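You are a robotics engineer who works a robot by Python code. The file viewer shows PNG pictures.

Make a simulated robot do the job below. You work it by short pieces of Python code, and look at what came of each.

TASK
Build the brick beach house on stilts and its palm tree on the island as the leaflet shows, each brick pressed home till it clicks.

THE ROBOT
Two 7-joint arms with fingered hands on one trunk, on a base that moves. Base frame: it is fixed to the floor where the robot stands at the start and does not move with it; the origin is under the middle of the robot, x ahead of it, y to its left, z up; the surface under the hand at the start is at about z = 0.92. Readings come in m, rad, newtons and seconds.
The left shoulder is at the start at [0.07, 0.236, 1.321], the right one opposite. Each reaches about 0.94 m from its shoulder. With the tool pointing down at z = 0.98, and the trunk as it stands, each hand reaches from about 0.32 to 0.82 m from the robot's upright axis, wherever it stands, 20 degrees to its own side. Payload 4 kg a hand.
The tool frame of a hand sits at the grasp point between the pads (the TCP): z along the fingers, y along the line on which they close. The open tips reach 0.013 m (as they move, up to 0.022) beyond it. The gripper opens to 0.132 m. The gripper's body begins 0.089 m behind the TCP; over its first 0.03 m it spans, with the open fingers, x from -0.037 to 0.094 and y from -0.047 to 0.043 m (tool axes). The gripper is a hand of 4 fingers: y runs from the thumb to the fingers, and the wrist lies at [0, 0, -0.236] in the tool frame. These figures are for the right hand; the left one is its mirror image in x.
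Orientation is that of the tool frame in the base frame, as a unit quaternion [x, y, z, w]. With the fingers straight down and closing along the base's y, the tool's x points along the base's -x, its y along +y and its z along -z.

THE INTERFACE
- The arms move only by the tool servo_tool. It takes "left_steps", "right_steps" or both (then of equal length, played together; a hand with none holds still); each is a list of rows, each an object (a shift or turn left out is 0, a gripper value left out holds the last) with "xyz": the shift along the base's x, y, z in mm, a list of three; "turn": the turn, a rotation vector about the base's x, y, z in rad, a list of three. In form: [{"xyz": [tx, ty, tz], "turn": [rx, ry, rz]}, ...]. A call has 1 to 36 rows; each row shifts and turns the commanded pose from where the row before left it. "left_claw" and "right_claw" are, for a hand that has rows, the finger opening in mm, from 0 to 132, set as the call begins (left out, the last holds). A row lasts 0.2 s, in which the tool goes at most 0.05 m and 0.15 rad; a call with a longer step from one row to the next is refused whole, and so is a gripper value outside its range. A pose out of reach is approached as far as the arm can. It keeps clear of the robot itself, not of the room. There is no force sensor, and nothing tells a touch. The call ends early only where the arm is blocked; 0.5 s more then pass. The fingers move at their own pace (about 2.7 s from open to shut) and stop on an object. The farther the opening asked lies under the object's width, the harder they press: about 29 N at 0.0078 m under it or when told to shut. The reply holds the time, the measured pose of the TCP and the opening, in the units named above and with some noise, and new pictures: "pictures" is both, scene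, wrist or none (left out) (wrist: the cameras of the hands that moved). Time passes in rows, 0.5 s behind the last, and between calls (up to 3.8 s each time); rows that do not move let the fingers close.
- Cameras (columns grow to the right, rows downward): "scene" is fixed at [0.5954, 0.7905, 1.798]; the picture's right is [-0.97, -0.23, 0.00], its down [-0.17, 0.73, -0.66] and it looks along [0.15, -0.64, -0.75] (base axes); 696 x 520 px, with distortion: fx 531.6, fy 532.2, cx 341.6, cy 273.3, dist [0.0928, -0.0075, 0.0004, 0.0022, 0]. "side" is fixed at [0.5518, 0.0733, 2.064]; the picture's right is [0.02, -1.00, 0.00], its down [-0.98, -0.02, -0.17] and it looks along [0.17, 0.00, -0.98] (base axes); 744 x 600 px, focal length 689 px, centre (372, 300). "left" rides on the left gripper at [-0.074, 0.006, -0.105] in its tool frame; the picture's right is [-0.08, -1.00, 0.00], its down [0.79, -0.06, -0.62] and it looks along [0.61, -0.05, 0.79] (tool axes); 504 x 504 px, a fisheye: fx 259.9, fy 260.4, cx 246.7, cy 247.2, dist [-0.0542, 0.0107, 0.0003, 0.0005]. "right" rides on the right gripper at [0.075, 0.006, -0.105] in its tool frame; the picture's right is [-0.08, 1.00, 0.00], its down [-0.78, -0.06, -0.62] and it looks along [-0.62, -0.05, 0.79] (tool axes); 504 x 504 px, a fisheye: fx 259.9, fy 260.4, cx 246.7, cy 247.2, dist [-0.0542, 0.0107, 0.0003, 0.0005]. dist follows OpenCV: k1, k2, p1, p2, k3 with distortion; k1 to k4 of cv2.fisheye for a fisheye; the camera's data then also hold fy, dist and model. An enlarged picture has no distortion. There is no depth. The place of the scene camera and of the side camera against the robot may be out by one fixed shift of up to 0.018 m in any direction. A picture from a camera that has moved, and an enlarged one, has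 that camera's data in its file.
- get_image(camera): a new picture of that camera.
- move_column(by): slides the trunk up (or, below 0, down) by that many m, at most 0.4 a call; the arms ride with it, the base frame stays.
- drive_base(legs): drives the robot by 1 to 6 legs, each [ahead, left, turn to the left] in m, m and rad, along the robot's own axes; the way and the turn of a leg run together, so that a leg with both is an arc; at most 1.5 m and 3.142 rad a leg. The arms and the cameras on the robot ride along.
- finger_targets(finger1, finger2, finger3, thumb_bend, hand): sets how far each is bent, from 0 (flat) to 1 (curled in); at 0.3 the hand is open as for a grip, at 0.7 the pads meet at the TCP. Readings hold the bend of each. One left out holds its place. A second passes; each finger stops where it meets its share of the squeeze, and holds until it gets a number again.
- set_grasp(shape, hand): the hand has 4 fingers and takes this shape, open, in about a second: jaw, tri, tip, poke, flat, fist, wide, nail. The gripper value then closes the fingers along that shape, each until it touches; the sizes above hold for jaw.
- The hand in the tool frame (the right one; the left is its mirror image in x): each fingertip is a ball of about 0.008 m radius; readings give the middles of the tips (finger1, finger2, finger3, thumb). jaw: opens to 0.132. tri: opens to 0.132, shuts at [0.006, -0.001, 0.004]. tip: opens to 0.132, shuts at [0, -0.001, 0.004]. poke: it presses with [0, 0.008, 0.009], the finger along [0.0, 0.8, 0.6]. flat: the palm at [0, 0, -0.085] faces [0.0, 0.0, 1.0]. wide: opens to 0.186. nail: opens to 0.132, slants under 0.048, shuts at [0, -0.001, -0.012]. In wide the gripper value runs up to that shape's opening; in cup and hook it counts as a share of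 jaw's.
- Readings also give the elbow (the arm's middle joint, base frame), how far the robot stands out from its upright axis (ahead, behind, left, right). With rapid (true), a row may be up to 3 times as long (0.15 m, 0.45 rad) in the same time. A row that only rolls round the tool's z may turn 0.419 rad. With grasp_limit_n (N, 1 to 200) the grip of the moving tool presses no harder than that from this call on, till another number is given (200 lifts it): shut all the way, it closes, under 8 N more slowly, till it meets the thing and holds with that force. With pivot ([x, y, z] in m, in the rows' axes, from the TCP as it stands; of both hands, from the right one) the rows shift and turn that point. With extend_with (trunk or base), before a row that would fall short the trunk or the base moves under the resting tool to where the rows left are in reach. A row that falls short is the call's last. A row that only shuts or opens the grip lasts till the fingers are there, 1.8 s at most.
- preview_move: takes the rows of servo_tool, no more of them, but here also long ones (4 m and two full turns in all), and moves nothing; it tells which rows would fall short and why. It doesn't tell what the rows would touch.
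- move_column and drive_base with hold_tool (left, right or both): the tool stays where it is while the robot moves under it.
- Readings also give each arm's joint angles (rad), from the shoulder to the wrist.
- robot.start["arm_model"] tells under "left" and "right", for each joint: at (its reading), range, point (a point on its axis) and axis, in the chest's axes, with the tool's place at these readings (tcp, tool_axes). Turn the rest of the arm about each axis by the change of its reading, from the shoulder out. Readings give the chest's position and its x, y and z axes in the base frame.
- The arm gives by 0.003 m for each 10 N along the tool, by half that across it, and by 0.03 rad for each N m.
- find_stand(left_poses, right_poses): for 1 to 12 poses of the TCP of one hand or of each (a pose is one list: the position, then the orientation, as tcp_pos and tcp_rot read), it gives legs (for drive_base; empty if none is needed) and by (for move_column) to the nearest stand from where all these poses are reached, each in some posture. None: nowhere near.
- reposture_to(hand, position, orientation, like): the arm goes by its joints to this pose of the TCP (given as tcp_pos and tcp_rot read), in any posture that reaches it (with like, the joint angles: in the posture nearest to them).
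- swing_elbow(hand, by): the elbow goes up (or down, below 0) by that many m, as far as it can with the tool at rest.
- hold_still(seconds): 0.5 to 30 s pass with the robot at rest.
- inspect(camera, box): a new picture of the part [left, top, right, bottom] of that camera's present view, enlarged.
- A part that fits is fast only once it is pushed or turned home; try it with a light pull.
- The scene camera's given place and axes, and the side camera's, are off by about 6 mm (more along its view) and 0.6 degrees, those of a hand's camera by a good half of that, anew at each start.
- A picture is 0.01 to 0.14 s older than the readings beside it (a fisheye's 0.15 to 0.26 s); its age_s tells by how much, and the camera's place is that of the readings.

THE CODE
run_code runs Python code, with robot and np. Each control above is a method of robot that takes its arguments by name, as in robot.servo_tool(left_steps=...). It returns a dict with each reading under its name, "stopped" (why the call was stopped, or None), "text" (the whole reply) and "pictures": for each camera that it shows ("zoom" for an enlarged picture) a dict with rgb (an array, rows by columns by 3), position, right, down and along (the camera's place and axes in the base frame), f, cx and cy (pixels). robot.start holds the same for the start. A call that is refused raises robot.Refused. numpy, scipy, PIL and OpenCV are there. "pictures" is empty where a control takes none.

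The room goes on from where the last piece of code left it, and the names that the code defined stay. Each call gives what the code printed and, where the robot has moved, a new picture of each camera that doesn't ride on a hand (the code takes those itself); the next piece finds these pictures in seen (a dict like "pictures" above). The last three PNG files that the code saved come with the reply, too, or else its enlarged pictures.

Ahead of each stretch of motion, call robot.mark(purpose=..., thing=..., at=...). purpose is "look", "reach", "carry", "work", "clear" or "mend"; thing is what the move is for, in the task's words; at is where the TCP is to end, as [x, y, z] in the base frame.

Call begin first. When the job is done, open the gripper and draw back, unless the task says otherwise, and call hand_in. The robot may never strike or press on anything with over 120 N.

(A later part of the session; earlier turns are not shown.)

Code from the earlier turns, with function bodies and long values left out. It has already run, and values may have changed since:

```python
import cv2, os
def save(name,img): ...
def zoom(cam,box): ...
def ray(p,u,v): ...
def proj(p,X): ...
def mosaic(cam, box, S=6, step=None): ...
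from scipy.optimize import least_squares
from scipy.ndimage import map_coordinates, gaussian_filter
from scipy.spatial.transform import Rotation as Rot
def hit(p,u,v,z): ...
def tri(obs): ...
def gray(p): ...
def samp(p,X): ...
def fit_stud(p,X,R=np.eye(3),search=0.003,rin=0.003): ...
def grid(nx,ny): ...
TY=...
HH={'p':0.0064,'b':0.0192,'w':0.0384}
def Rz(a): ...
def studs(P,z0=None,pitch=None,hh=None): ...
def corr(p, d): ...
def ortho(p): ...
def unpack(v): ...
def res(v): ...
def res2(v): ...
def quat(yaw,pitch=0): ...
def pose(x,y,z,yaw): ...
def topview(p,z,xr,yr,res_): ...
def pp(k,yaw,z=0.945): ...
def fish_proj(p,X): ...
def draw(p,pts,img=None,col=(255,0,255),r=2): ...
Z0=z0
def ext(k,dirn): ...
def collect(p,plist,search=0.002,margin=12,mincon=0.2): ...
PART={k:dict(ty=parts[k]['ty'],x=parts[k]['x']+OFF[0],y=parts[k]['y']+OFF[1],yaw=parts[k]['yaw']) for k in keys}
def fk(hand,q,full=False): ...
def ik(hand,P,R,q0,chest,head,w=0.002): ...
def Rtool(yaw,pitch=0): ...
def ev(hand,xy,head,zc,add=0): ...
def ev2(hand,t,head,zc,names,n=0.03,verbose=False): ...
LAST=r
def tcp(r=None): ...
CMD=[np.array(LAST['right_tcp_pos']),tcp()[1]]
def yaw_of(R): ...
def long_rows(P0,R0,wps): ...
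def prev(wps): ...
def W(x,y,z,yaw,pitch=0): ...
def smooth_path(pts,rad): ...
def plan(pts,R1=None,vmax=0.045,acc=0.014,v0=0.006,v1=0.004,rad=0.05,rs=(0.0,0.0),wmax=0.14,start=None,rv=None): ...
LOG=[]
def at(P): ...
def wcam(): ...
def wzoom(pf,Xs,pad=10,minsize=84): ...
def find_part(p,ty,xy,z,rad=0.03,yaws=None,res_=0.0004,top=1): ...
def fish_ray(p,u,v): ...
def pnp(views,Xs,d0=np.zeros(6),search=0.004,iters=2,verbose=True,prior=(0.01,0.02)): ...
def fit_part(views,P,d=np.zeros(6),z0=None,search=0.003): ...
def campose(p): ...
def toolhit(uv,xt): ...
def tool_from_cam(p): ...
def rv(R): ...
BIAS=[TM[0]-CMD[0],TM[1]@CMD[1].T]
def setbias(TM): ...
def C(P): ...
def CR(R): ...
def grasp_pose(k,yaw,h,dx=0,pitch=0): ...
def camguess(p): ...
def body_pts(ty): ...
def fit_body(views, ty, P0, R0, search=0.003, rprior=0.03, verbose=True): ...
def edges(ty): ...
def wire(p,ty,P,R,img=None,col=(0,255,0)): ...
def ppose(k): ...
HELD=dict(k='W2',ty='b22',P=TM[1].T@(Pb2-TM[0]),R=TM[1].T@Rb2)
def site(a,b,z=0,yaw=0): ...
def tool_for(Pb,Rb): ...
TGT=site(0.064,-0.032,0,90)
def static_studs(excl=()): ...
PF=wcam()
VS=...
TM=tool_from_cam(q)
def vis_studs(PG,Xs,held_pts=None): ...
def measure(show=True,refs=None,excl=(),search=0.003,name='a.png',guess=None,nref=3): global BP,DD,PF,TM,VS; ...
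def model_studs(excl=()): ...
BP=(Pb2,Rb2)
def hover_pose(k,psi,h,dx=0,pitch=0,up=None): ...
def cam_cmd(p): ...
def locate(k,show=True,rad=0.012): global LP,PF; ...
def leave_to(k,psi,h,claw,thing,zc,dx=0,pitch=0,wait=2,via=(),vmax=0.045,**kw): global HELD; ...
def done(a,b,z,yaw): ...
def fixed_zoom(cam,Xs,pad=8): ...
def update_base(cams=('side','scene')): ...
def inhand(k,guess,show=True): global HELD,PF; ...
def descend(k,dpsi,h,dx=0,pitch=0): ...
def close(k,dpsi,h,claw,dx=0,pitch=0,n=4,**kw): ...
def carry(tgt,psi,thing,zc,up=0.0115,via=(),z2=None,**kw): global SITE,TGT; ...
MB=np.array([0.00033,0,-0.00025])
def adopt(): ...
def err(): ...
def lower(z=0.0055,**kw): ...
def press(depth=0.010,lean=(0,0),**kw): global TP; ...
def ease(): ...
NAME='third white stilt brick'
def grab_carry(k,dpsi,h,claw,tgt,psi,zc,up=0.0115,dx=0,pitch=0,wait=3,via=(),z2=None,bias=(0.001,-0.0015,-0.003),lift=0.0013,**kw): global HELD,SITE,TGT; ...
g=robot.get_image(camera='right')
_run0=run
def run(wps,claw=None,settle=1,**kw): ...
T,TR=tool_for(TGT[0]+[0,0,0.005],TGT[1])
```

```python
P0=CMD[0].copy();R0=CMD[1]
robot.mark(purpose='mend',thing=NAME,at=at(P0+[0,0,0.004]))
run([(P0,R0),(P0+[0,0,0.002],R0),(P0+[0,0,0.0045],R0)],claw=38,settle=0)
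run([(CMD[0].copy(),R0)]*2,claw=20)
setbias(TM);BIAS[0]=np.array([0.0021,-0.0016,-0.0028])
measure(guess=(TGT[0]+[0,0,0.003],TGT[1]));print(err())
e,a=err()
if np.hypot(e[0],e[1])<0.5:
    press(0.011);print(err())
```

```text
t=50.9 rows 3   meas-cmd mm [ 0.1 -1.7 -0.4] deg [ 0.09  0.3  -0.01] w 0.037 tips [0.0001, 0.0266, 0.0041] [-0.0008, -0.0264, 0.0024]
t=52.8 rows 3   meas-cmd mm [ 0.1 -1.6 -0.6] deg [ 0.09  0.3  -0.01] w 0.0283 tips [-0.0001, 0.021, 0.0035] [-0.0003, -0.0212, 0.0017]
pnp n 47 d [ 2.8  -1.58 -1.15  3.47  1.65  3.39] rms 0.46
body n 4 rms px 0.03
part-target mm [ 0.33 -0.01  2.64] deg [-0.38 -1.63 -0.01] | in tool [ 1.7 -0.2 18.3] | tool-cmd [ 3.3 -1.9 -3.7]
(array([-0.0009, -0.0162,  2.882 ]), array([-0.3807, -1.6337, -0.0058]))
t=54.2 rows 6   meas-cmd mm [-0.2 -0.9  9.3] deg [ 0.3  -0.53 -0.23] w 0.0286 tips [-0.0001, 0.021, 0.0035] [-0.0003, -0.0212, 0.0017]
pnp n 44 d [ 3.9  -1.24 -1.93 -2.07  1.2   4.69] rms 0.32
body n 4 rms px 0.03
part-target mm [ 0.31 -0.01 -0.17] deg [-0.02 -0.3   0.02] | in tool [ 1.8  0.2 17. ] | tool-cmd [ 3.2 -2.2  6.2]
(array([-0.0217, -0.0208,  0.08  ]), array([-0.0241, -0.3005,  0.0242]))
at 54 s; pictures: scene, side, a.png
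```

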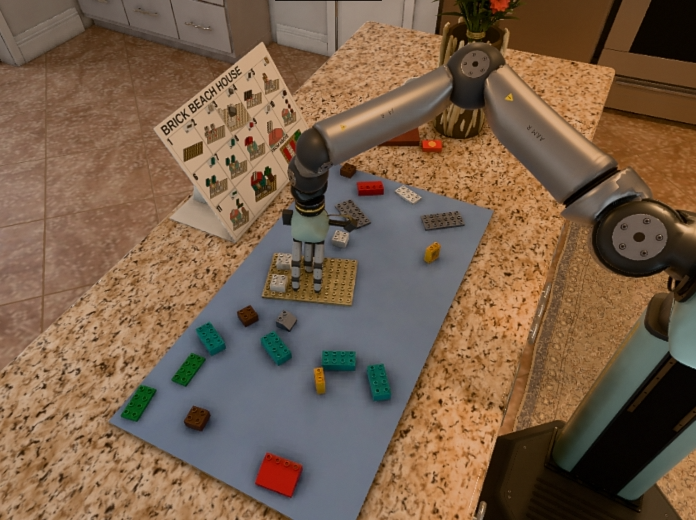

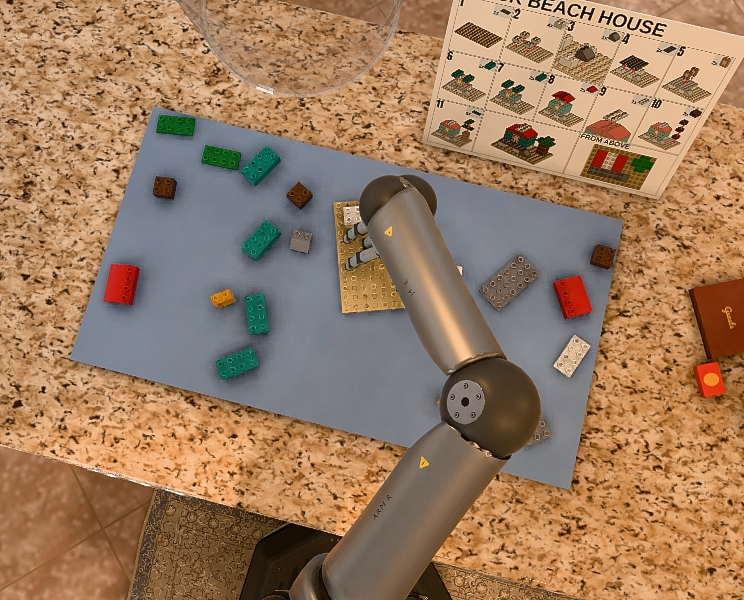

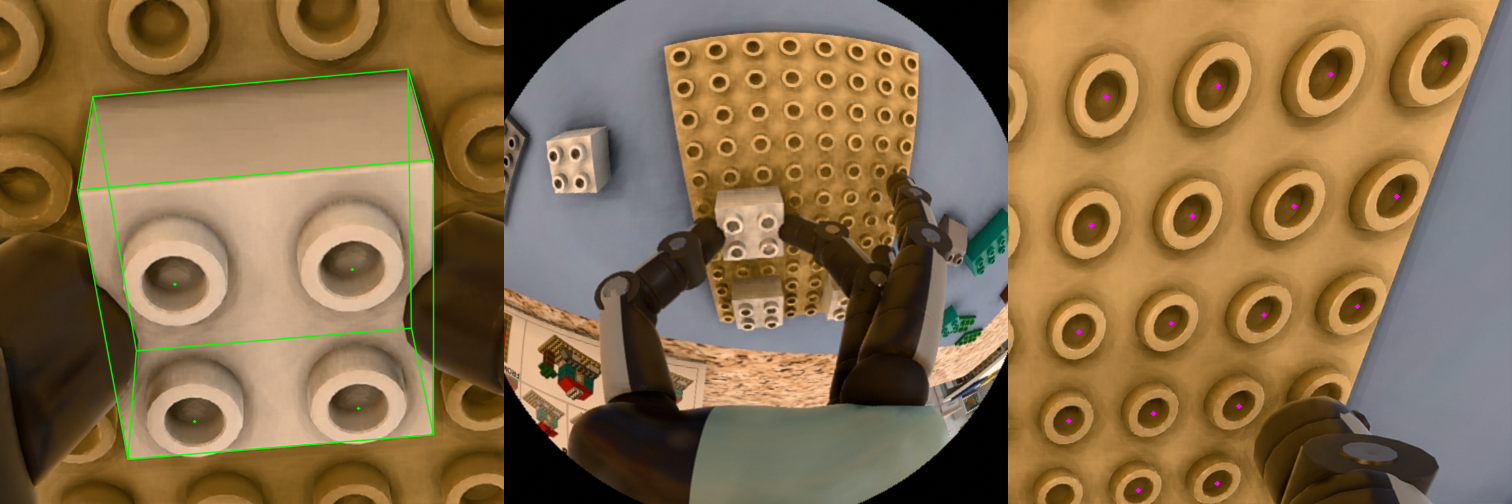

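```python
ease();done(*SITE)
BIAS[0]=np.array([0.001,-0.0015,-0.003])
NAME='fourth white stilt brick'
leave_to('W3',PART['W3']['yaw']+np.pi,0.015,45,NAME,0.075)
ok=locate('W3');update_base(('scene',))
if ok and descend('W3',np.pi,0.015):
    grab_carry('W3',np.pi,0.015,20,(0,0.032,0),96,0.085,up=0.0105,bias=(0.0005,-0.0015,-0.003))
    measure(search=0.004)
    lower();print(err())
```

```text
t=54.9 rows 3   meas-cmd mm [ 1.2 -0.6  1.4] deg [ 0.39 -0.07 -0.11] w 0.0284 tips [-0.0001, 0.021, 0.0035] [-0.0003, -0.0212, 0.0017]
t=59.7 rows 17   meas-cmd mm [ 0.5 -0.1 -0. ] deg [-0.1   0.38  0.34] w 0.0446 tips [-0.0001, 0.031, 0.0062] [0.0005, -0.0312, 0.0042]
body n 4 rms px 0.02
W3 score 0.3 seen-map mm [-0.  -1.6 -0.5] yaw -0.07
base n 96 moved mm [-0.91  1.04] deg -0.2 rms 2.13
t=60.7 rows 4   meas-cmd mm [-0.5 -1.8  0.9] deg [-0.09  0.18  0.01] w 0.0446 tips [-0.0001, 0.031, 0.0062] [0.0005, -0.0312, 0.0042]
body n 4 rms px 0.02
W3 score 0.3 seen-map mm [ 1.5  0.2 -0.8] yaw -0.01
site (0, 0.032, 0, 270) tool yaw 95.8
t=63.5 rows 13   meas-cmd mm [-0.   1.5  1. ] deg [0.07 0.35 0.08] w 0.029 tips [-0.0006, 0.0202, 0.0037] [0.0002, -0.0225, 0.0021]
pnp n 58 d [ 0.25  0.74 -0.33 -0.6   0.87 -0.85] rms 0.43
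body n 4 rms px 0.04
part-target mm [-0.32  3.36 14.46] deg [-0.03 -0.4   0.02] | in tool [-0.6 -1.3 17.6] | tool-cmd [-0.4  1.2 -0.1]
t=64.2 rows 3   meas-cmd mm [-0.5  0.3  1. ] deg [-0.1   0.43  0.26] w 0.029 tips [-0.0006, 0.0202, 0.0037] [0.0002, -0.0225, 0.0021]
pnp n 47 d [ 0.57 -0.12 -2.33 -0.03 -0.8  -1.03] rms 0.78
body n 4 rms px 0.01
part-target mm [0.05 0.22 3.26] deg [ 0.89  0.29 -0.05] | in tool [-0.8 -1.1 17.1] | tool-cmd [-0.1  0.9 -2.6]
(array([ 0.0543, -0.1095,  3.5136]), array([ 0.8856,  0.2878, -0.053 ]))
at 64 s; pictures: scene, side, a.png
```

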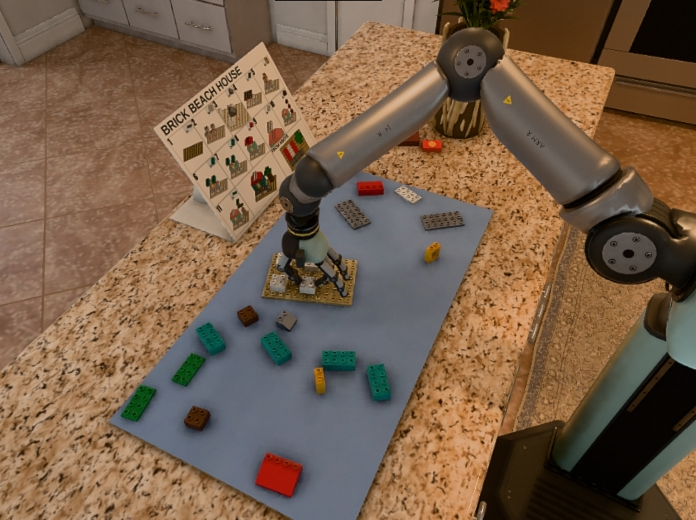

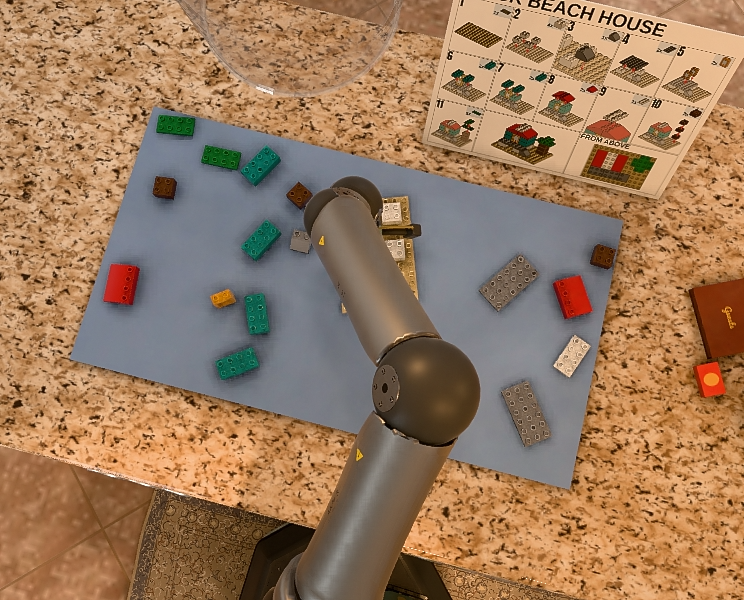

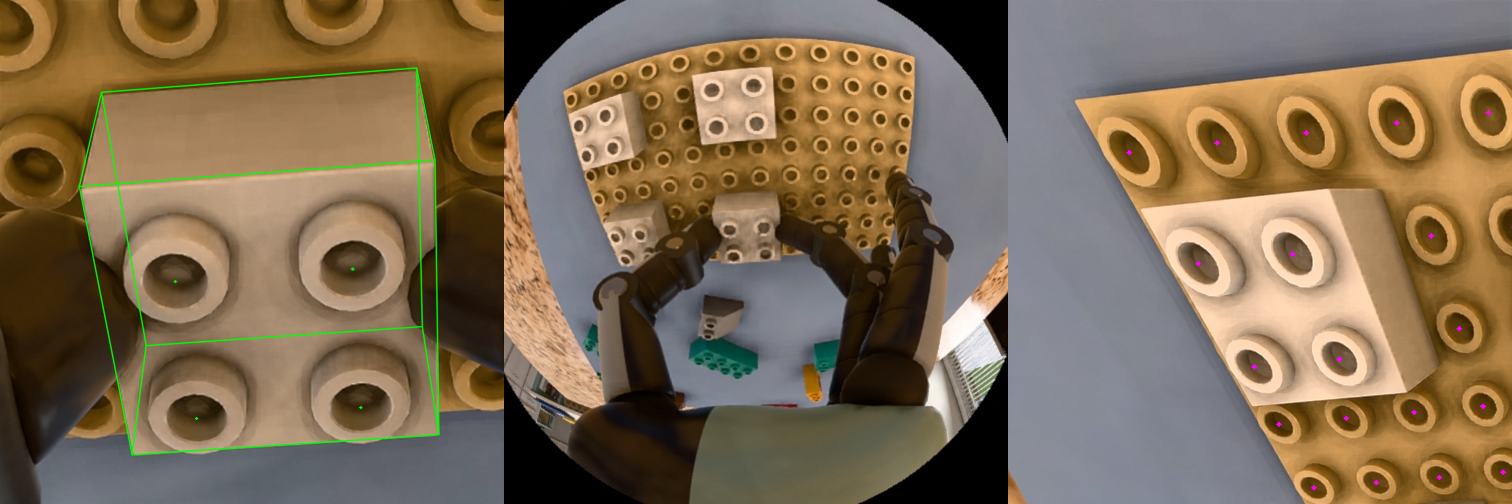

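```python
press(0.011);e,a=err();print(e,a)
def seated():
    e,a=err();return abs(e[2])<0.35 and np.abs(a[:2]).max()<0.9
if seated():
    ease();done(*SITE)
    BIAS[0]=np.array([0.001,-0.0015,-0.003])
    NAME='grey slope brick'
    leave_to('S',PART['S']['yaw']+np.pi/2,0.0135,41,NAME,0.07,dx=0.002)
    locate('S')
```

```text
t=65.5 rows 6   meas-cmd mm [ 0.9  0.1 10.2] deg [-0.01 -0.21  0.14] w 0.0295 tips [-0.0006, 0.0202, 0.0037] [0.0005, -0.0224, 0.0032]
pnp n 47 d [-0.51  0.03 -1.76 -1.79 -0.11 -0.31] rms 0.67
body n 4 rms px 0.03
part-target mm [ 0.05  0.19 -0.06] deg [ 0.31 -0.07 -0.08] | in tool [-0.9 -0.6 15.9] | tool-cmd [0.4 0.7 7.4]
[ 0.0473 -0.1307  0.197 ] [ 0.3103 -0.0688 -0.0773]
t=66.2 rows 3   meas-cmd mm [-0.3 -0.6  0.8] deg [ 0.12  0.29 -0.02] w 0.0294 tips [-0.0006, 0.0202, 0.0037] [0.0005, -0.0224, 0.0032]
t=71.4 rows 21   meas-cmd mm [-0.7  0.3  0.6] deg [ 0.04 -0.01  0.16] w 0.0419 tips [0.0002, 0.0277, 0.0045] [-0.0007, -0.0301, 0.0032]
body n 2 rms px 0.01
S score 0.3 seen-map mm [-0.6  0.3 -2.2] yaw -0.08
at 71 s; pictures: scene, side, a.png
```

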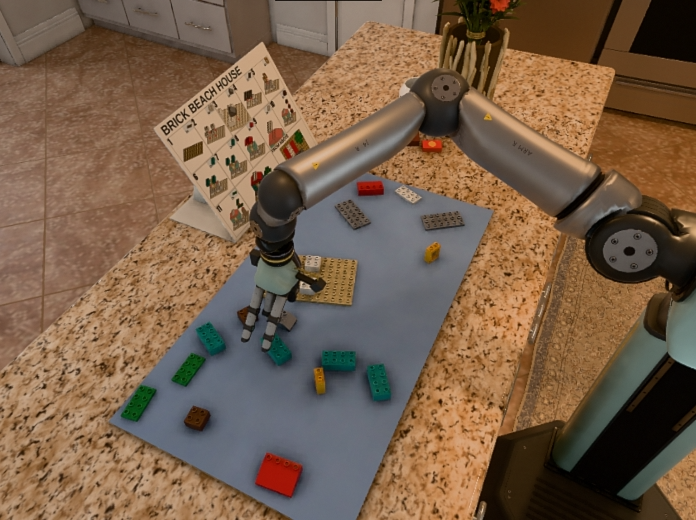

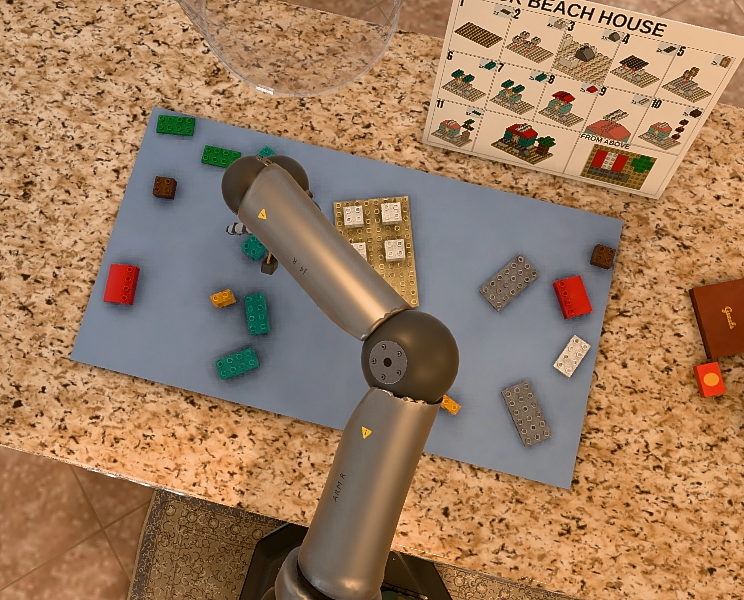

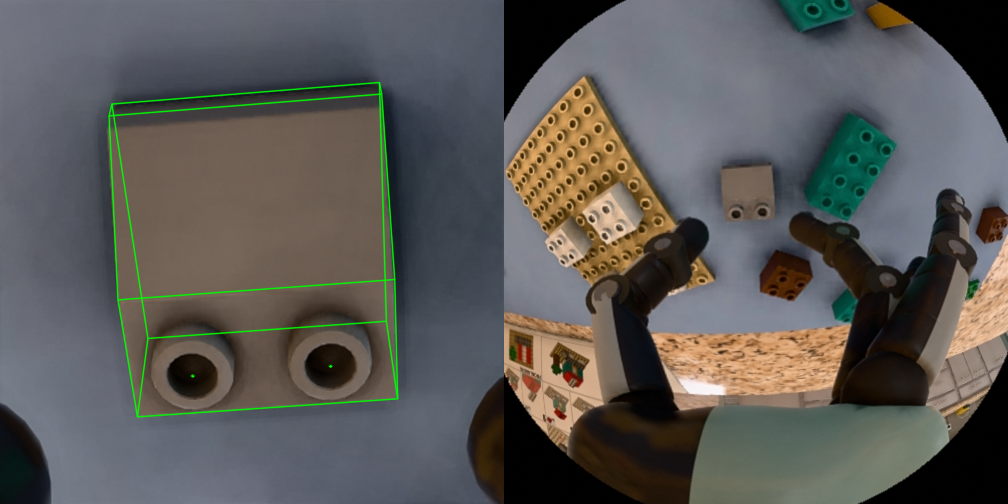

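```python
LIPS={'s22':0.0075,'s34':0.004}
def prism(ty):
    nx,ny=TY[ty]['n'];a,b,h=nx*.008-.0001,ny*.008-.0001,HH[TY[ty]['h']]
    prof=[(-b,0),(b,0),(b,h),(b-0.016,h),(-b,LIPS[ty])] if ty[0]=='s' else [(-b,0),(b,0),(b,h),(-b,h)]
    n=len(prof);N=[]
    for i in range(n):
        d=np.subtract(prof[(i+1)%n],prof[i]);v=np.array([0,d[1],-d[0]]);N.append(v/np.linalg.norm(v))
    E=[]
    for i,(y,z) in enumerate(prof):
        y2,z2=prof[(i+1)%n]
        E+=[((-a,y,z),(a,y,z),N[i-1],N[i]),((-a,y,z),(-a,y2,z2),N[i],(-1,0,0)),((a,y,z),(a,y2,z2),N[i],(1,0,0))]
    return np.array(E,float)
def edges(ty): return prism(ty)[:,:2]
def cgrad(p):
    if 'c' not in p: p['c']=gaussian_filter(np.log(p['rgb'].astype(np.float32)+12),(0.8,0.8,0))
    return p['c']
def edge_obs(p,ty,P,R,rng=0.001,skip_bottom=False):
    out=[];I=cgrad(p);h,w=I.shape[:2];cl=R.T@(p['position']-P)
    for ie,(A,B,n1,n2) in enumerate(prism(ty)):
        m=(A+B)/2;v=(cl-m)/np.linalg.norm(cl-m);f1,f2=n1@v,n2@v
        if max(f1,f2)<0.02: continue
        if min(f1,f2)>0 and (min(f1,f2)<0.12 or n1@n2>0.7): continue
        if skip_bottom and A[2]<1e-6 and B[2]<1e-6: continue
        L=np.linalg.norm(B-A);n=int(L/0.0012)
        if n<3: continue
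        Q=A+(B-A)*np.linspace(0.08,0.92,n)[:,None];uv=proj(p,Q@R.T+P)
        t=uv[-1]-uv[0]
        if np.linalg.norm(t)<8: continue
        t/=np.linalg.norm(t);nn=np.array([-t[1],t[0]])
        rp=rng*p['f']/np.linalg.norm(cl-m);s=np.arange(-rp,rp+.01,0.5)
        for q,u in zip(Q,uv):
            if not(rp+3<u[0]<w-rp-3 and rp+3<u[1]<h-rp-3): continue
            pts=u+s[:,None,None]*nn+np.array([-2,0,2])[None,:,None]*t
            pr=np.stack([map_coordinates(I[...,c],[pts[...,1]-.5,pts[...,0]-.5],order=1).mean(1) for c in range(3)],-1)
            g=np.linalg.norm(np.gradient(pr,axis=0),axis=1)*2;i=g.argmax()
            if g[i]<0.035 or i in(0,len(s)-1): continue
            wv=np.maximum(g-0.6*g[i],0)*(np.abs(s-s[i])<3);o_=(wv*s).sum()/wv.sum()
            out.append((q,u+o_*nn,nn,ie))
    return out
def fit_edges(p,ty,P0,R0,rngs=(0.0015,0.0008,0.0005),verbose=True,rprior=0.05):
    B=body_pts(ty);P,R=P0,R0;h,w=p['rgb'].shape[:2];c=B.mean(0)
    for rng in rngs:
        so=[]
        for b in B:
            X=P+R@b;u=proj(p,X);m=p['f']*0.004/np.linalg.norm(X-p['position'])
            if not(m<u[0]<w-m and m<u[1]<h-m): continue
            f=fit_stud(p,X,R,search=0.001)
            if f and f['con']>0.15 and f['inl']>0.7 and abs(f['r']-0.003)<0.0004: so.append((b,f['uv']))
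        eo=edge_obs(p,ty,P,R,rng)
        Q=np.array([e[0] for e in eo]);U=np.array([e[1] for e in eo]);N=np.array([e[2] for e in eo])
        Pc,Rc=P,R;k=1500/p['f']
        def un(v):
            Rn=Rot.from_rotvec(v[3:]).as_matrix()@Rc;return Pc+Rc@c+v[:3]-Rn@c,Rn
        def f(v):
            Pn,Rn=un(v)
            a=np.concatenate([(proj(p,Pn+Rn@b)-uv) for b,uv in so]+[np.zeros(0)])*k
            e=((proj(p,Q@Rn.T+Pn)-U)*N).sum(1)*k
            return np.r_[np.tile(a,8),e,v[:3]/0.005,v[3:]/rprior]
        s=least_squares(f,np.zeros(6),loss='cauchy',f_scale=1.0,x_scale=[.001]*3+[.02]*3);P,R=un(s.x)
    e=s.fun[16*len(so):-6]
    if verbose: print('edges: studs',len(so),'pts',len(eo),'inl',(np.abs(e)<1.5).mean().round(2),'per edge',{int(i):round(float(np.median(e[[x[3]==i for x in eo]])),1) for i in set(x[3] for x in eo)})
    return P,R
Pb,Rb=ppose('S');Pq=Pb+np.array([-0.6,0.3,-2.2])*1e-3
for lip in [0.0064,0.007,0.0075,0.008,0.009]:
    LIPS['s22']=lip;P_,R_=fit_edges(LP,'s22',Pq,Rb);print(lip,((P_-Pq)*1000).round(2),rv(R_@Rb.T).round(2))
LIPS['s22']=0.0075
big=dict(LP);big['rgb']=(255*(LP['rgb']/255.)**.6).astype(np.uint8)
save('a.png',np.hstack([big['rgb'],wire(big,'s22',*fit_edges(LP,'s22',Pq,Rb))]))
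```

```text
edges: studs 2 pts 136 inl 0.76 per edge {0: -0.2, 6: 0.1, 7: -0.1, 8: 0.3, 10: 0.0, 11: 0.2, 12: 3.5, 13: 0.3, 14: -1.2}
0.0064 [ 0.2  -0.22 -0.54] [-0.25  0.25 -0.18]
edges: studs 2 pts 142 inl 0.89 per edge {0: -0.7, 6: -0.0, 7: -0.4, 8: 0.5, 10: 0.0, 11: 0.4, 12: 0.8, 13: 0.1, 14: -0.5}
0.007 [ 0.33 -0.25 -0.79] [-0.19  0.41 -0.24]
edges: studs 2 pts 144 inl 0.9 per edge {0: -0.2, 6: 0.3, 7: -0.1, 8: 0.5, 10: 0.3, 11: -0.1, 12: -0.1, 13: 0.5, 14: -1.1}
0.0075 [ 0.23 -0.15 -0.6 ] [-0.01  0.17 -0.07]
edges: studs 2 pts 144 inl 0.89 per edge {0: 0.2, 6: 0.3, 7: 0.2, 8: 0.3, 10: 0.7, 11: -0.5, 12: -1.1, 13: 0.9, 14: -1.0}
0.008 [ 0.19 -0.1  -0.43] [-0.01 -0.23 -0.03]
edges: studs 2 pts 117 inl 0.89 per edge {0: -0.4, 6: 0.4, 7: -0.3, 8: 0.6, 10: 0.7, 11: -0.7, 13: 0.5, 14: -0.5}
0.009 [ 0.3  -0.19 -0.75] [-0.08  0.22 -0.18]
edges: studs 2 pts 144 inl 0.9 per edge {0: -0.2, 6: 0.3, 7: -0.1, 8: 0.5, 10: 0.3, 11: -0.1, 12: -0.1, 13: 0.5, 14: -1.1}
at 71 s; pictures: a.png
```

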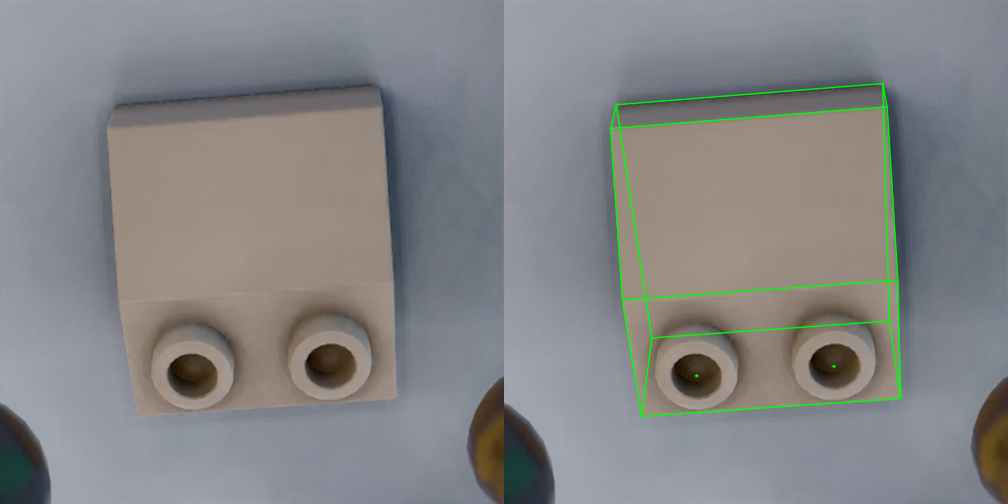

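```python
_fit_body0=fit_body
def fit_body(views,ty,P0,R0,search=0.003,rprior=0.03,verbose=True):
    o_=_fit_body0(views,ty,P0,R0,search,rprior,verbose)
    if o_ is not None and ty in('s22','s34','win'):
        o_=fit_edges(views[0],ty,*o_,verbose=False)
    return o_
def descend(k,dpsi,h,dx=0,pitch=0,dy=0,claw=None):
    G,GR=grasp_pose(k,PART[k]['yaw']+dpsi,h,dx,pitch);G=G+GR[:,1]*dy
    run(plan([C(G)+[0,0,0.018],C(G)],CR(GR),rs=(0,0.01),rad=0.01,vmax=0.012,v1=0.002),claw=claw)
    return locate(k)
if descend('S',np.pi/2,0.0145,dy=-0.001,claw=38):
    G,_=grasp_pose('S',PART['S']['yaw']+np.pi/2,0.014);print('corr',(C(G)-CMD[0])*1000)
    CMD_=CMD[0].copy()
```

```text
t=72.8 rows 5   meas-cmd mm [-1.3 -0.8  1.3] deg [-0.04 -0.22  0.09] w 0.0376 tips [-0.0001, 0.0265, 0.0049] [0.0004, -0.0279, 0.0034]
body n 2 rms px 0.02
S score 0.3 seen-map mm [ 0.5 -0.6  0.5] yaw -0.02
corr [0.6944 0.3337 0.0276]
at 73 s; pictures: scene, side, a.png
```

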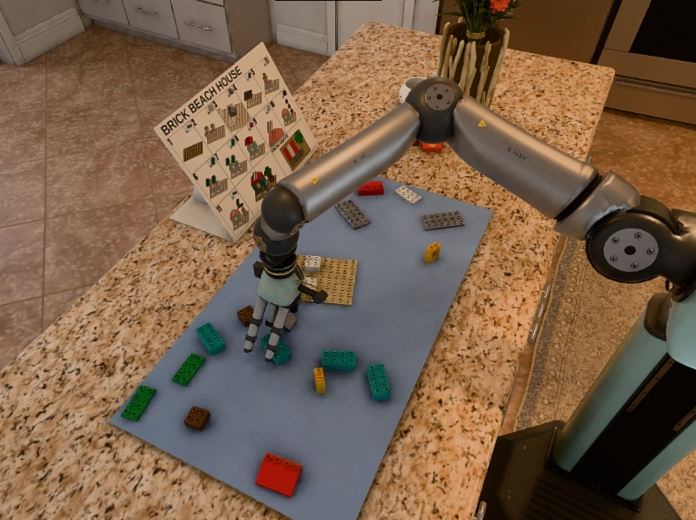

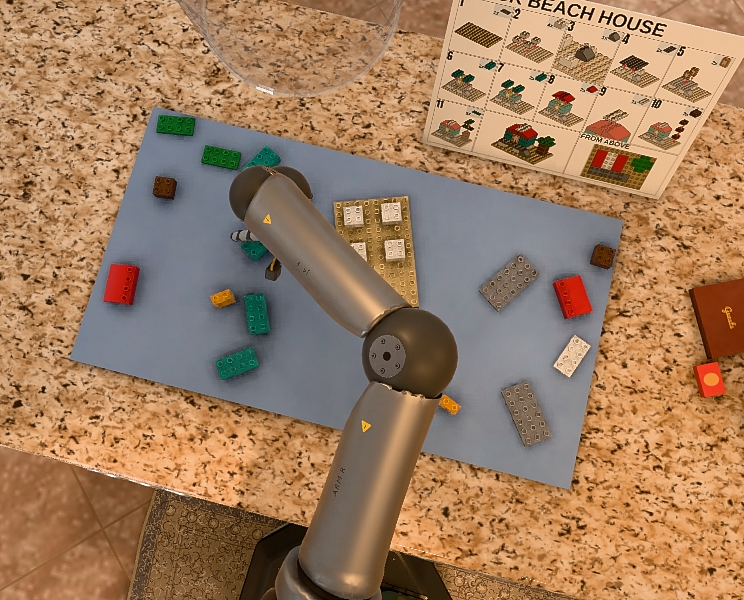

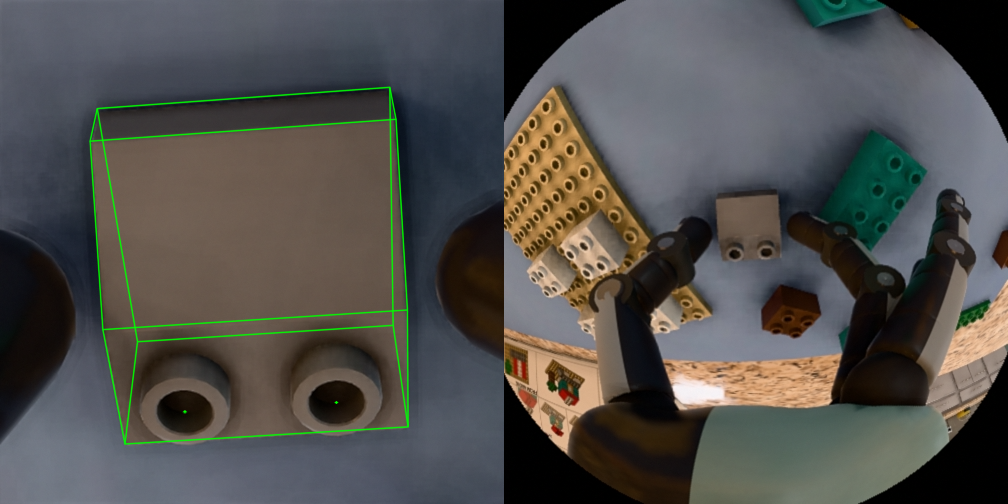

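```python
def grab_carry(k,dpsi,h,claw,tgt,psi,zc,up=0.0105,dx=0,pitch=0,wait=3,via=(),z2=None,bias=(0.001,-0.001,-0.002),lift=0.0013,off=(0,0),**kw):
    global TGT,SITE,HELD
    G,GR=grasp_pose(k,PART[k]['yaw']+dpsi,h,dx,pitch)
    Pn=C(G)
    if np.linalg.norm(Pn-CMD[0])<0.0003: Pn=CMD[0]+[0,0,0.0003]
    Rn=BIAS[1]@CMD[1];Pb,Rb=ppose(k)
    HELD=dict(k=k,ty=PART[k]['ty'],P=Rn.T@(Pb+[0,0,lift]-(Pn+BIAS[0])),R=Rn.T@Rb)
    old=BIAS[0].copy();BIAS[0]=np.array(bias)
    a,b,z=tgt
    best=min([0,90,180,270],key=lambda y:abs((np.degrees(yaw_of(site(a,b,z,y)[1]@HELD['R'].T))-psi+180)%360-180))
    SITE=(a,b,z,best);TGT=site(*SITE)
    T,TR=tool_for(site(a+off[0],b+off[1],z+up)[0],TGT[1]);print('site',SITE,'tool yaw',round(np.degrees(yaw_of(TR)),1))
    z2=max(C(T)[2]+0.03,Z0+(z2 or zc));kw.setdefault('v1',0.002)
    w=[(Pn,CMD[1])]*wait+plan([np.r_[Pn[:2],Z0+zc]]+list(via)+[np.r_[C(T)[:2],z2],C(T)],CR(TR),rs=(0.03,0.025),rad=kw.pop('rad',0.04),start=(Pn,CMD[1]),**kw)
    robot.mark(purpose='carry',thing=NAME,at=at(C(tool_for(*TGT)[0])))
    try: return run(w,claw=claw)
    except RuntimeError:
        BIAS[0]=old;raise
grab_carry('S',np.pi/2,0.014,20,(-0.032,0.032,0),6,0.075,off=(-0.0045,0),wait=2,z2=0.085,rad=0.025)
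measure(search=0.004);print(err())
```

```text
site (-0.032, 0.032, 0, 270) tool yaw 6.2
t=76.0 rows 12   meas-cmd mm [ 0.6 -0.1  1.6] deg [ 0.12  0.09 -0.11] w 0.0278 tips [0.0001, 0.0206, 0.0059] [0.0, -0.0206, 0.0029]
pnp n 43 d [ 2.99  0.73  0.01 -2.1   4.26 -0.05] rms 0.32
body n 2 rms px 0.05
part-target mm [-2.89  0.45 11.68] deg [-1.58 -0.78 -0.09] | in tool [-0.1  0.1 17.4] | tool-cmd [ 2.6 -1.5 -1.1]
(array([-3.2155,  0.4531, 11.9292]), array([-1.5845, -0.7777, -0.09  ]))
at 76 s; pictures: scene, side, a.png
```

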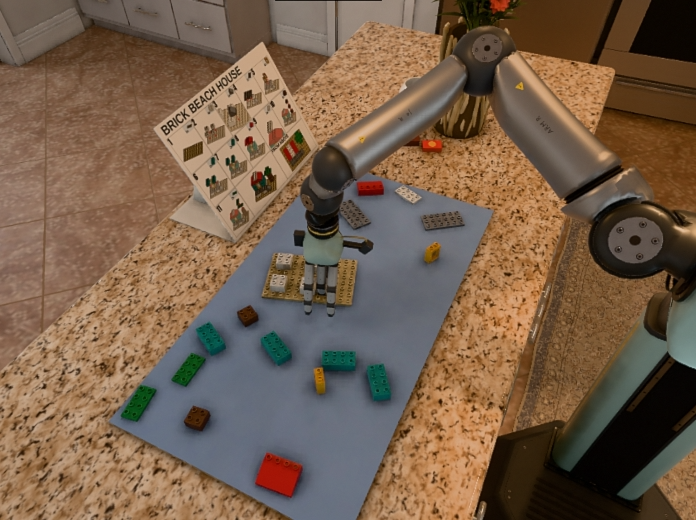

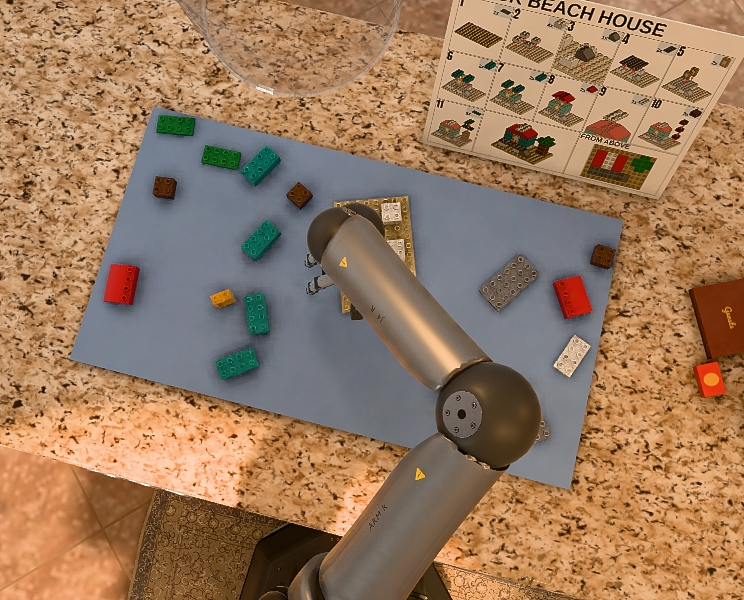

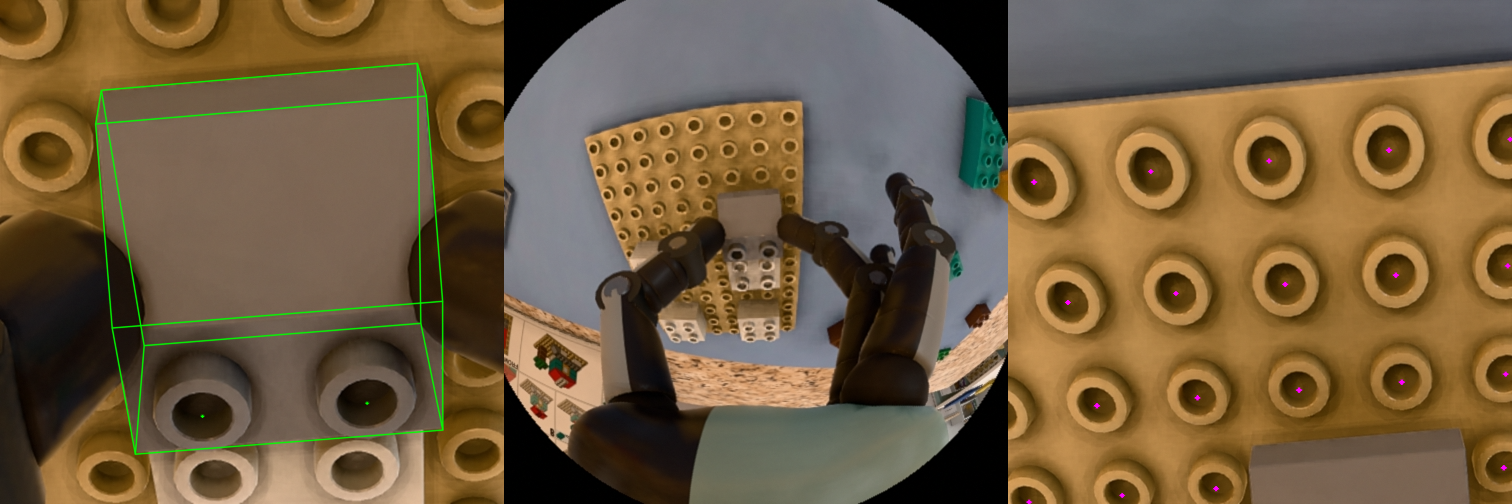

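```python
def lower(z=0.0058,off=(0,0),**kw):
    adopt();a,b,zz,yw=SITE;T,TR=tool_for(site(a+off[0],b+off[1],zz+z)[0],TGT[1]);dz=max(CMD[0][2]-C(T)[2],0)
    run([(C(T)+[0,0,dz*.5],CR(TR)),(C(T)+[0,0,dz*.1],CR(TR)),(C(T),CR(TR))],settle=0)
    return measure(**kw)
lower();print(err())
```

```text
t=76.9 rows 3   meas-cmd mm [ 1.3 -1.1  0.4] deg [-0.16  0.02 -0.09] w 0.0278 tips [0.0001, 0.0206, 0.0059] [0.0, -0.0206, 0.0029]
pnp n 39 d [ 4.15 -0.01 -0.98  0.78  3.42 -3.18] rms 0.33
body n 2 rms px 0.0
part-target mm [ 0.56 -0.13  4.33] deg [-0.15 -0.14 -0.14] | in tool [-0.2  0.  17.6] | tool-cmd [ 2.8 -1.5 -2.1]
(array([ 0.2387, -0.135 ,  4.5879]), array([-0.1459, -0.1379, -0.1358]))
at 77 s; pictures: scene, side, a.png
```

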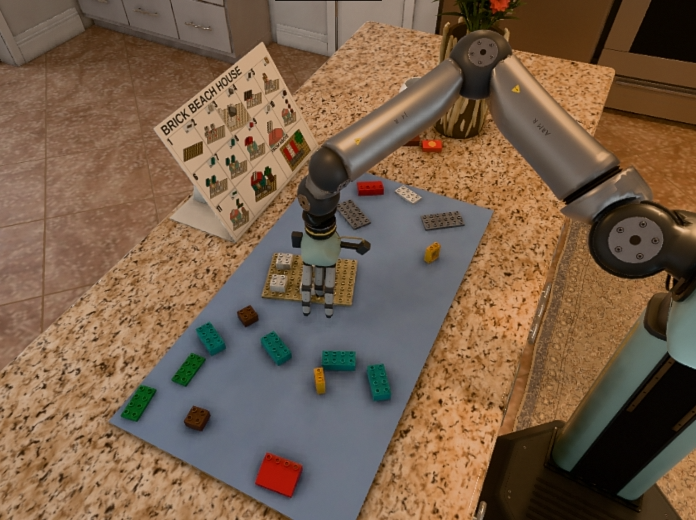

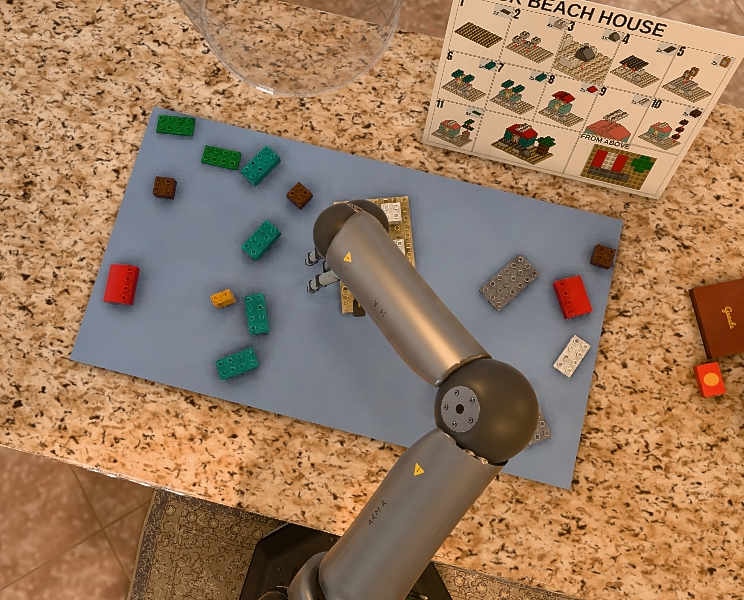

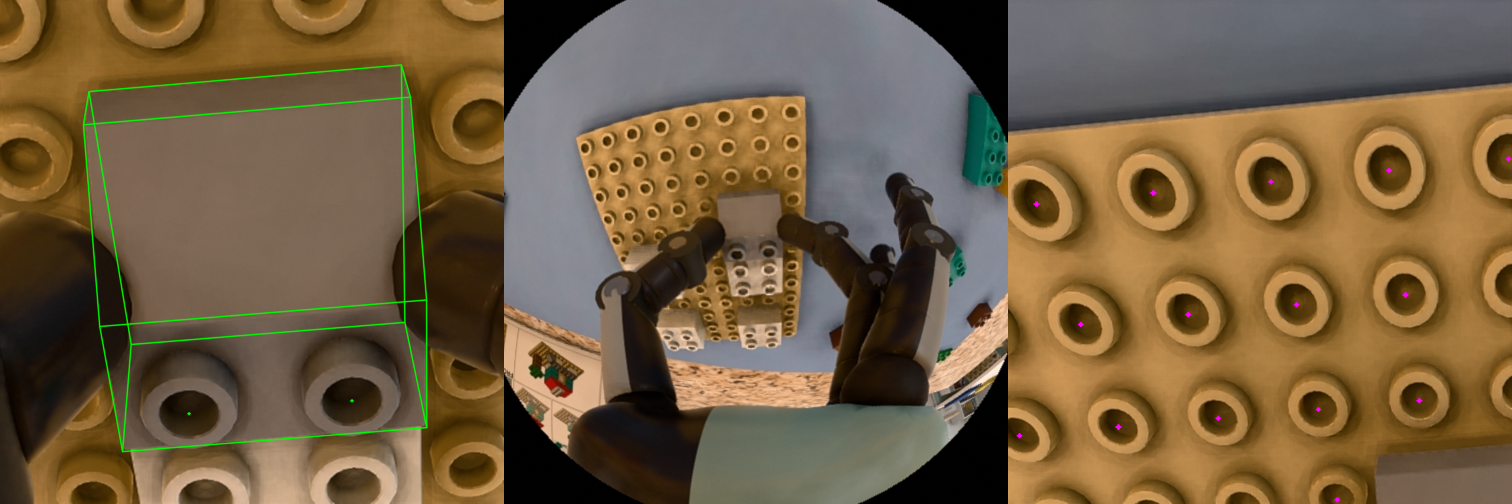

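```python
press(0.011);print(err())
print(LAST['right_joint angles'])
def prv(wps): return prev(wps).split('right fingertips')[0]
for k,psis in [('D1',[42,-138]),('D2',[-67,113]),('Y2',[-36,144])]:
    for ps in psis:
        P=PART[k];print(k,ps,prv([W(.79,.1,1.02,6),W(P['x'],P['y'],1.0,ps),W(P['x'],P['y'],.94,ps),W(P['x'],P['y'],1.02,ps),W(.84,.07,1.02,6)]))
```

```text
t=78.4 rows 7   meas-cmd mm [ 0.6 -1.9 11.1] deg [ 0.08 -0.58  0.  ] w 0.0283 tips [0.0001, 0.0222, 0.0034] [0.0007, -0.0212, 0.0022]
pnp n 32 d [ 2.51  0.42 -1.26 -0.29  2.66  0.32] rms 0.31
body n 2 rms px 0.0
part-target mm [ 0.88  0.   -0.2 ] deg [ 0.18 -2.46  0.18] | in tool [-0.7  0.2 16. ] | tool-cmd [ 2.7 -1.7  7.3]
(array([ 0.5562, -0.0066,  0.0565]), array([ 0.1798, -2.4582,  0.176 ]))
[0.675, 2.201, -1.306, 1.686, -0.977, 0.442, 0.89]
D1 42 every row is in reach

D1 -138 every row is in reach

D2 -67 every row is in reach

D2 113 every row is in reach

Y2 -36 every row is in reach

Y2 144 every row is in reach
at 78 s; pictures: scene, side, a.png
```

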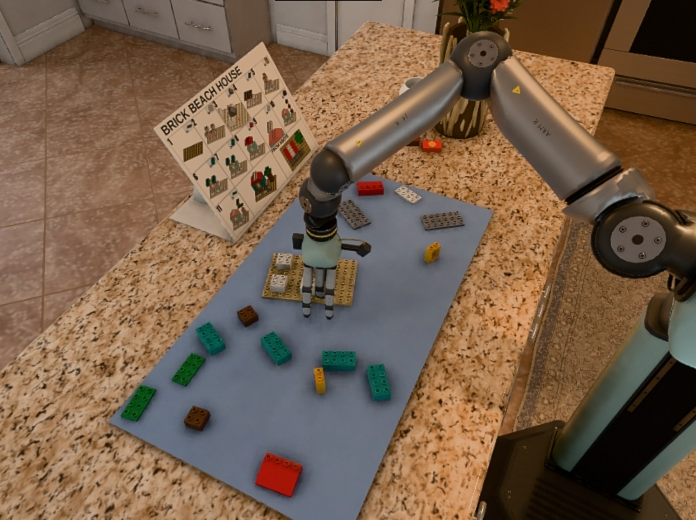

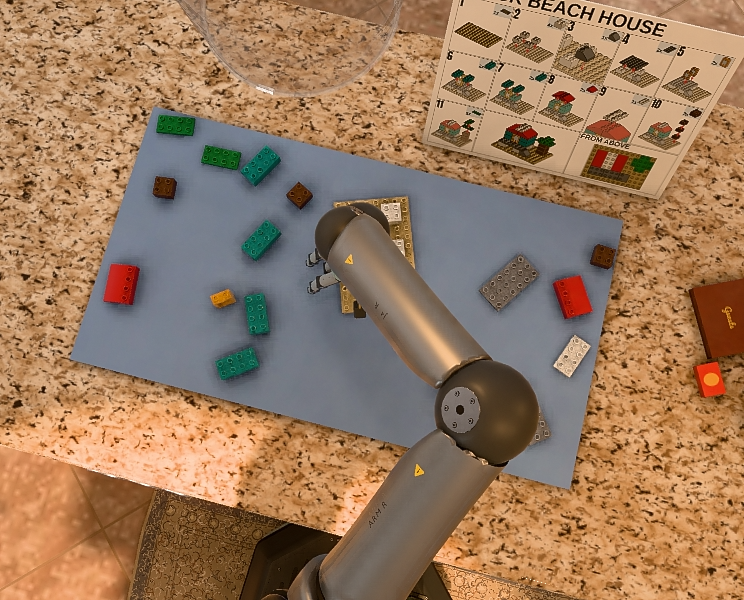

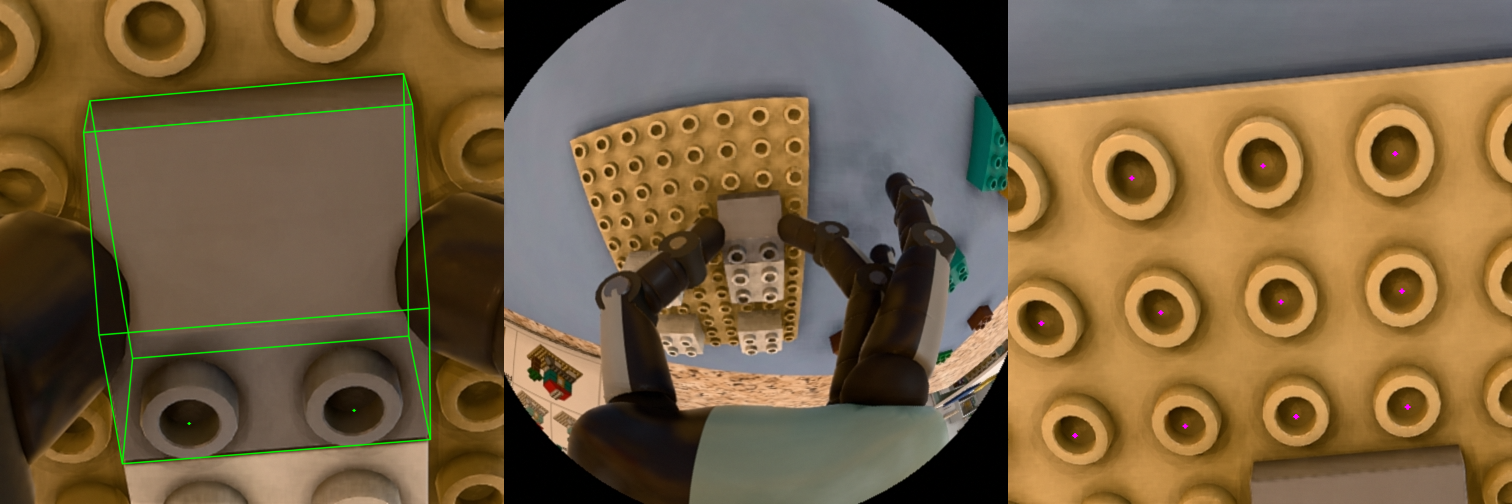

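```python
def bright(p,g=.6,s=1):
    q=dict(p);q['rgb']=cv2.resize((255*(p['rgb']/255.)**g).astype(np.uint8),None,fx=s,fy=s,interpolation=cv2.INTER_CUBIC)
    for k in ['f','cx','cy']: q[k]=p[k]*s
    q.pop('g',None);q.pop('c',None);return q
q=corr(VS[0],DD)
for b in body_pts('s22'):
    X=TGT[0]+TGT[1]@b;f=fit_stud(q,X,search=0.002);print((f['X']-X)*1000,f['r'],f['inl'])
P_,R_=fit_edges(q,'s22',*TGT,rngs=(0.0006,0.0004));print((P_-TGT[0])*1000,rv(R_@TGT[1].T))
B_=bright(q,s=1.9);save('a.png',np.hstack([B_['rgb'],wire(B_,'s22',*TGT)]))
```

```text
[-0.023  -0.0617  0.    ] 0.002927865519356336 1.0
[-0.0237 -0.0179  0.    ] 0.002930878997296497 1.0
edges: studs 2 pts 126 inl 0.71 per edge {0: 0.6, 6: 2.4, 7: 0.4, 8: -0.2, 10: 0.1, 11: -0.3, 12: -0.4, 13: -0.1, 14: 0.0}
[ 0.8004  0.0408 -0.3936] [ 0.2081 -1.7279  0.0646]
at 78 s; pictures: a.png
```

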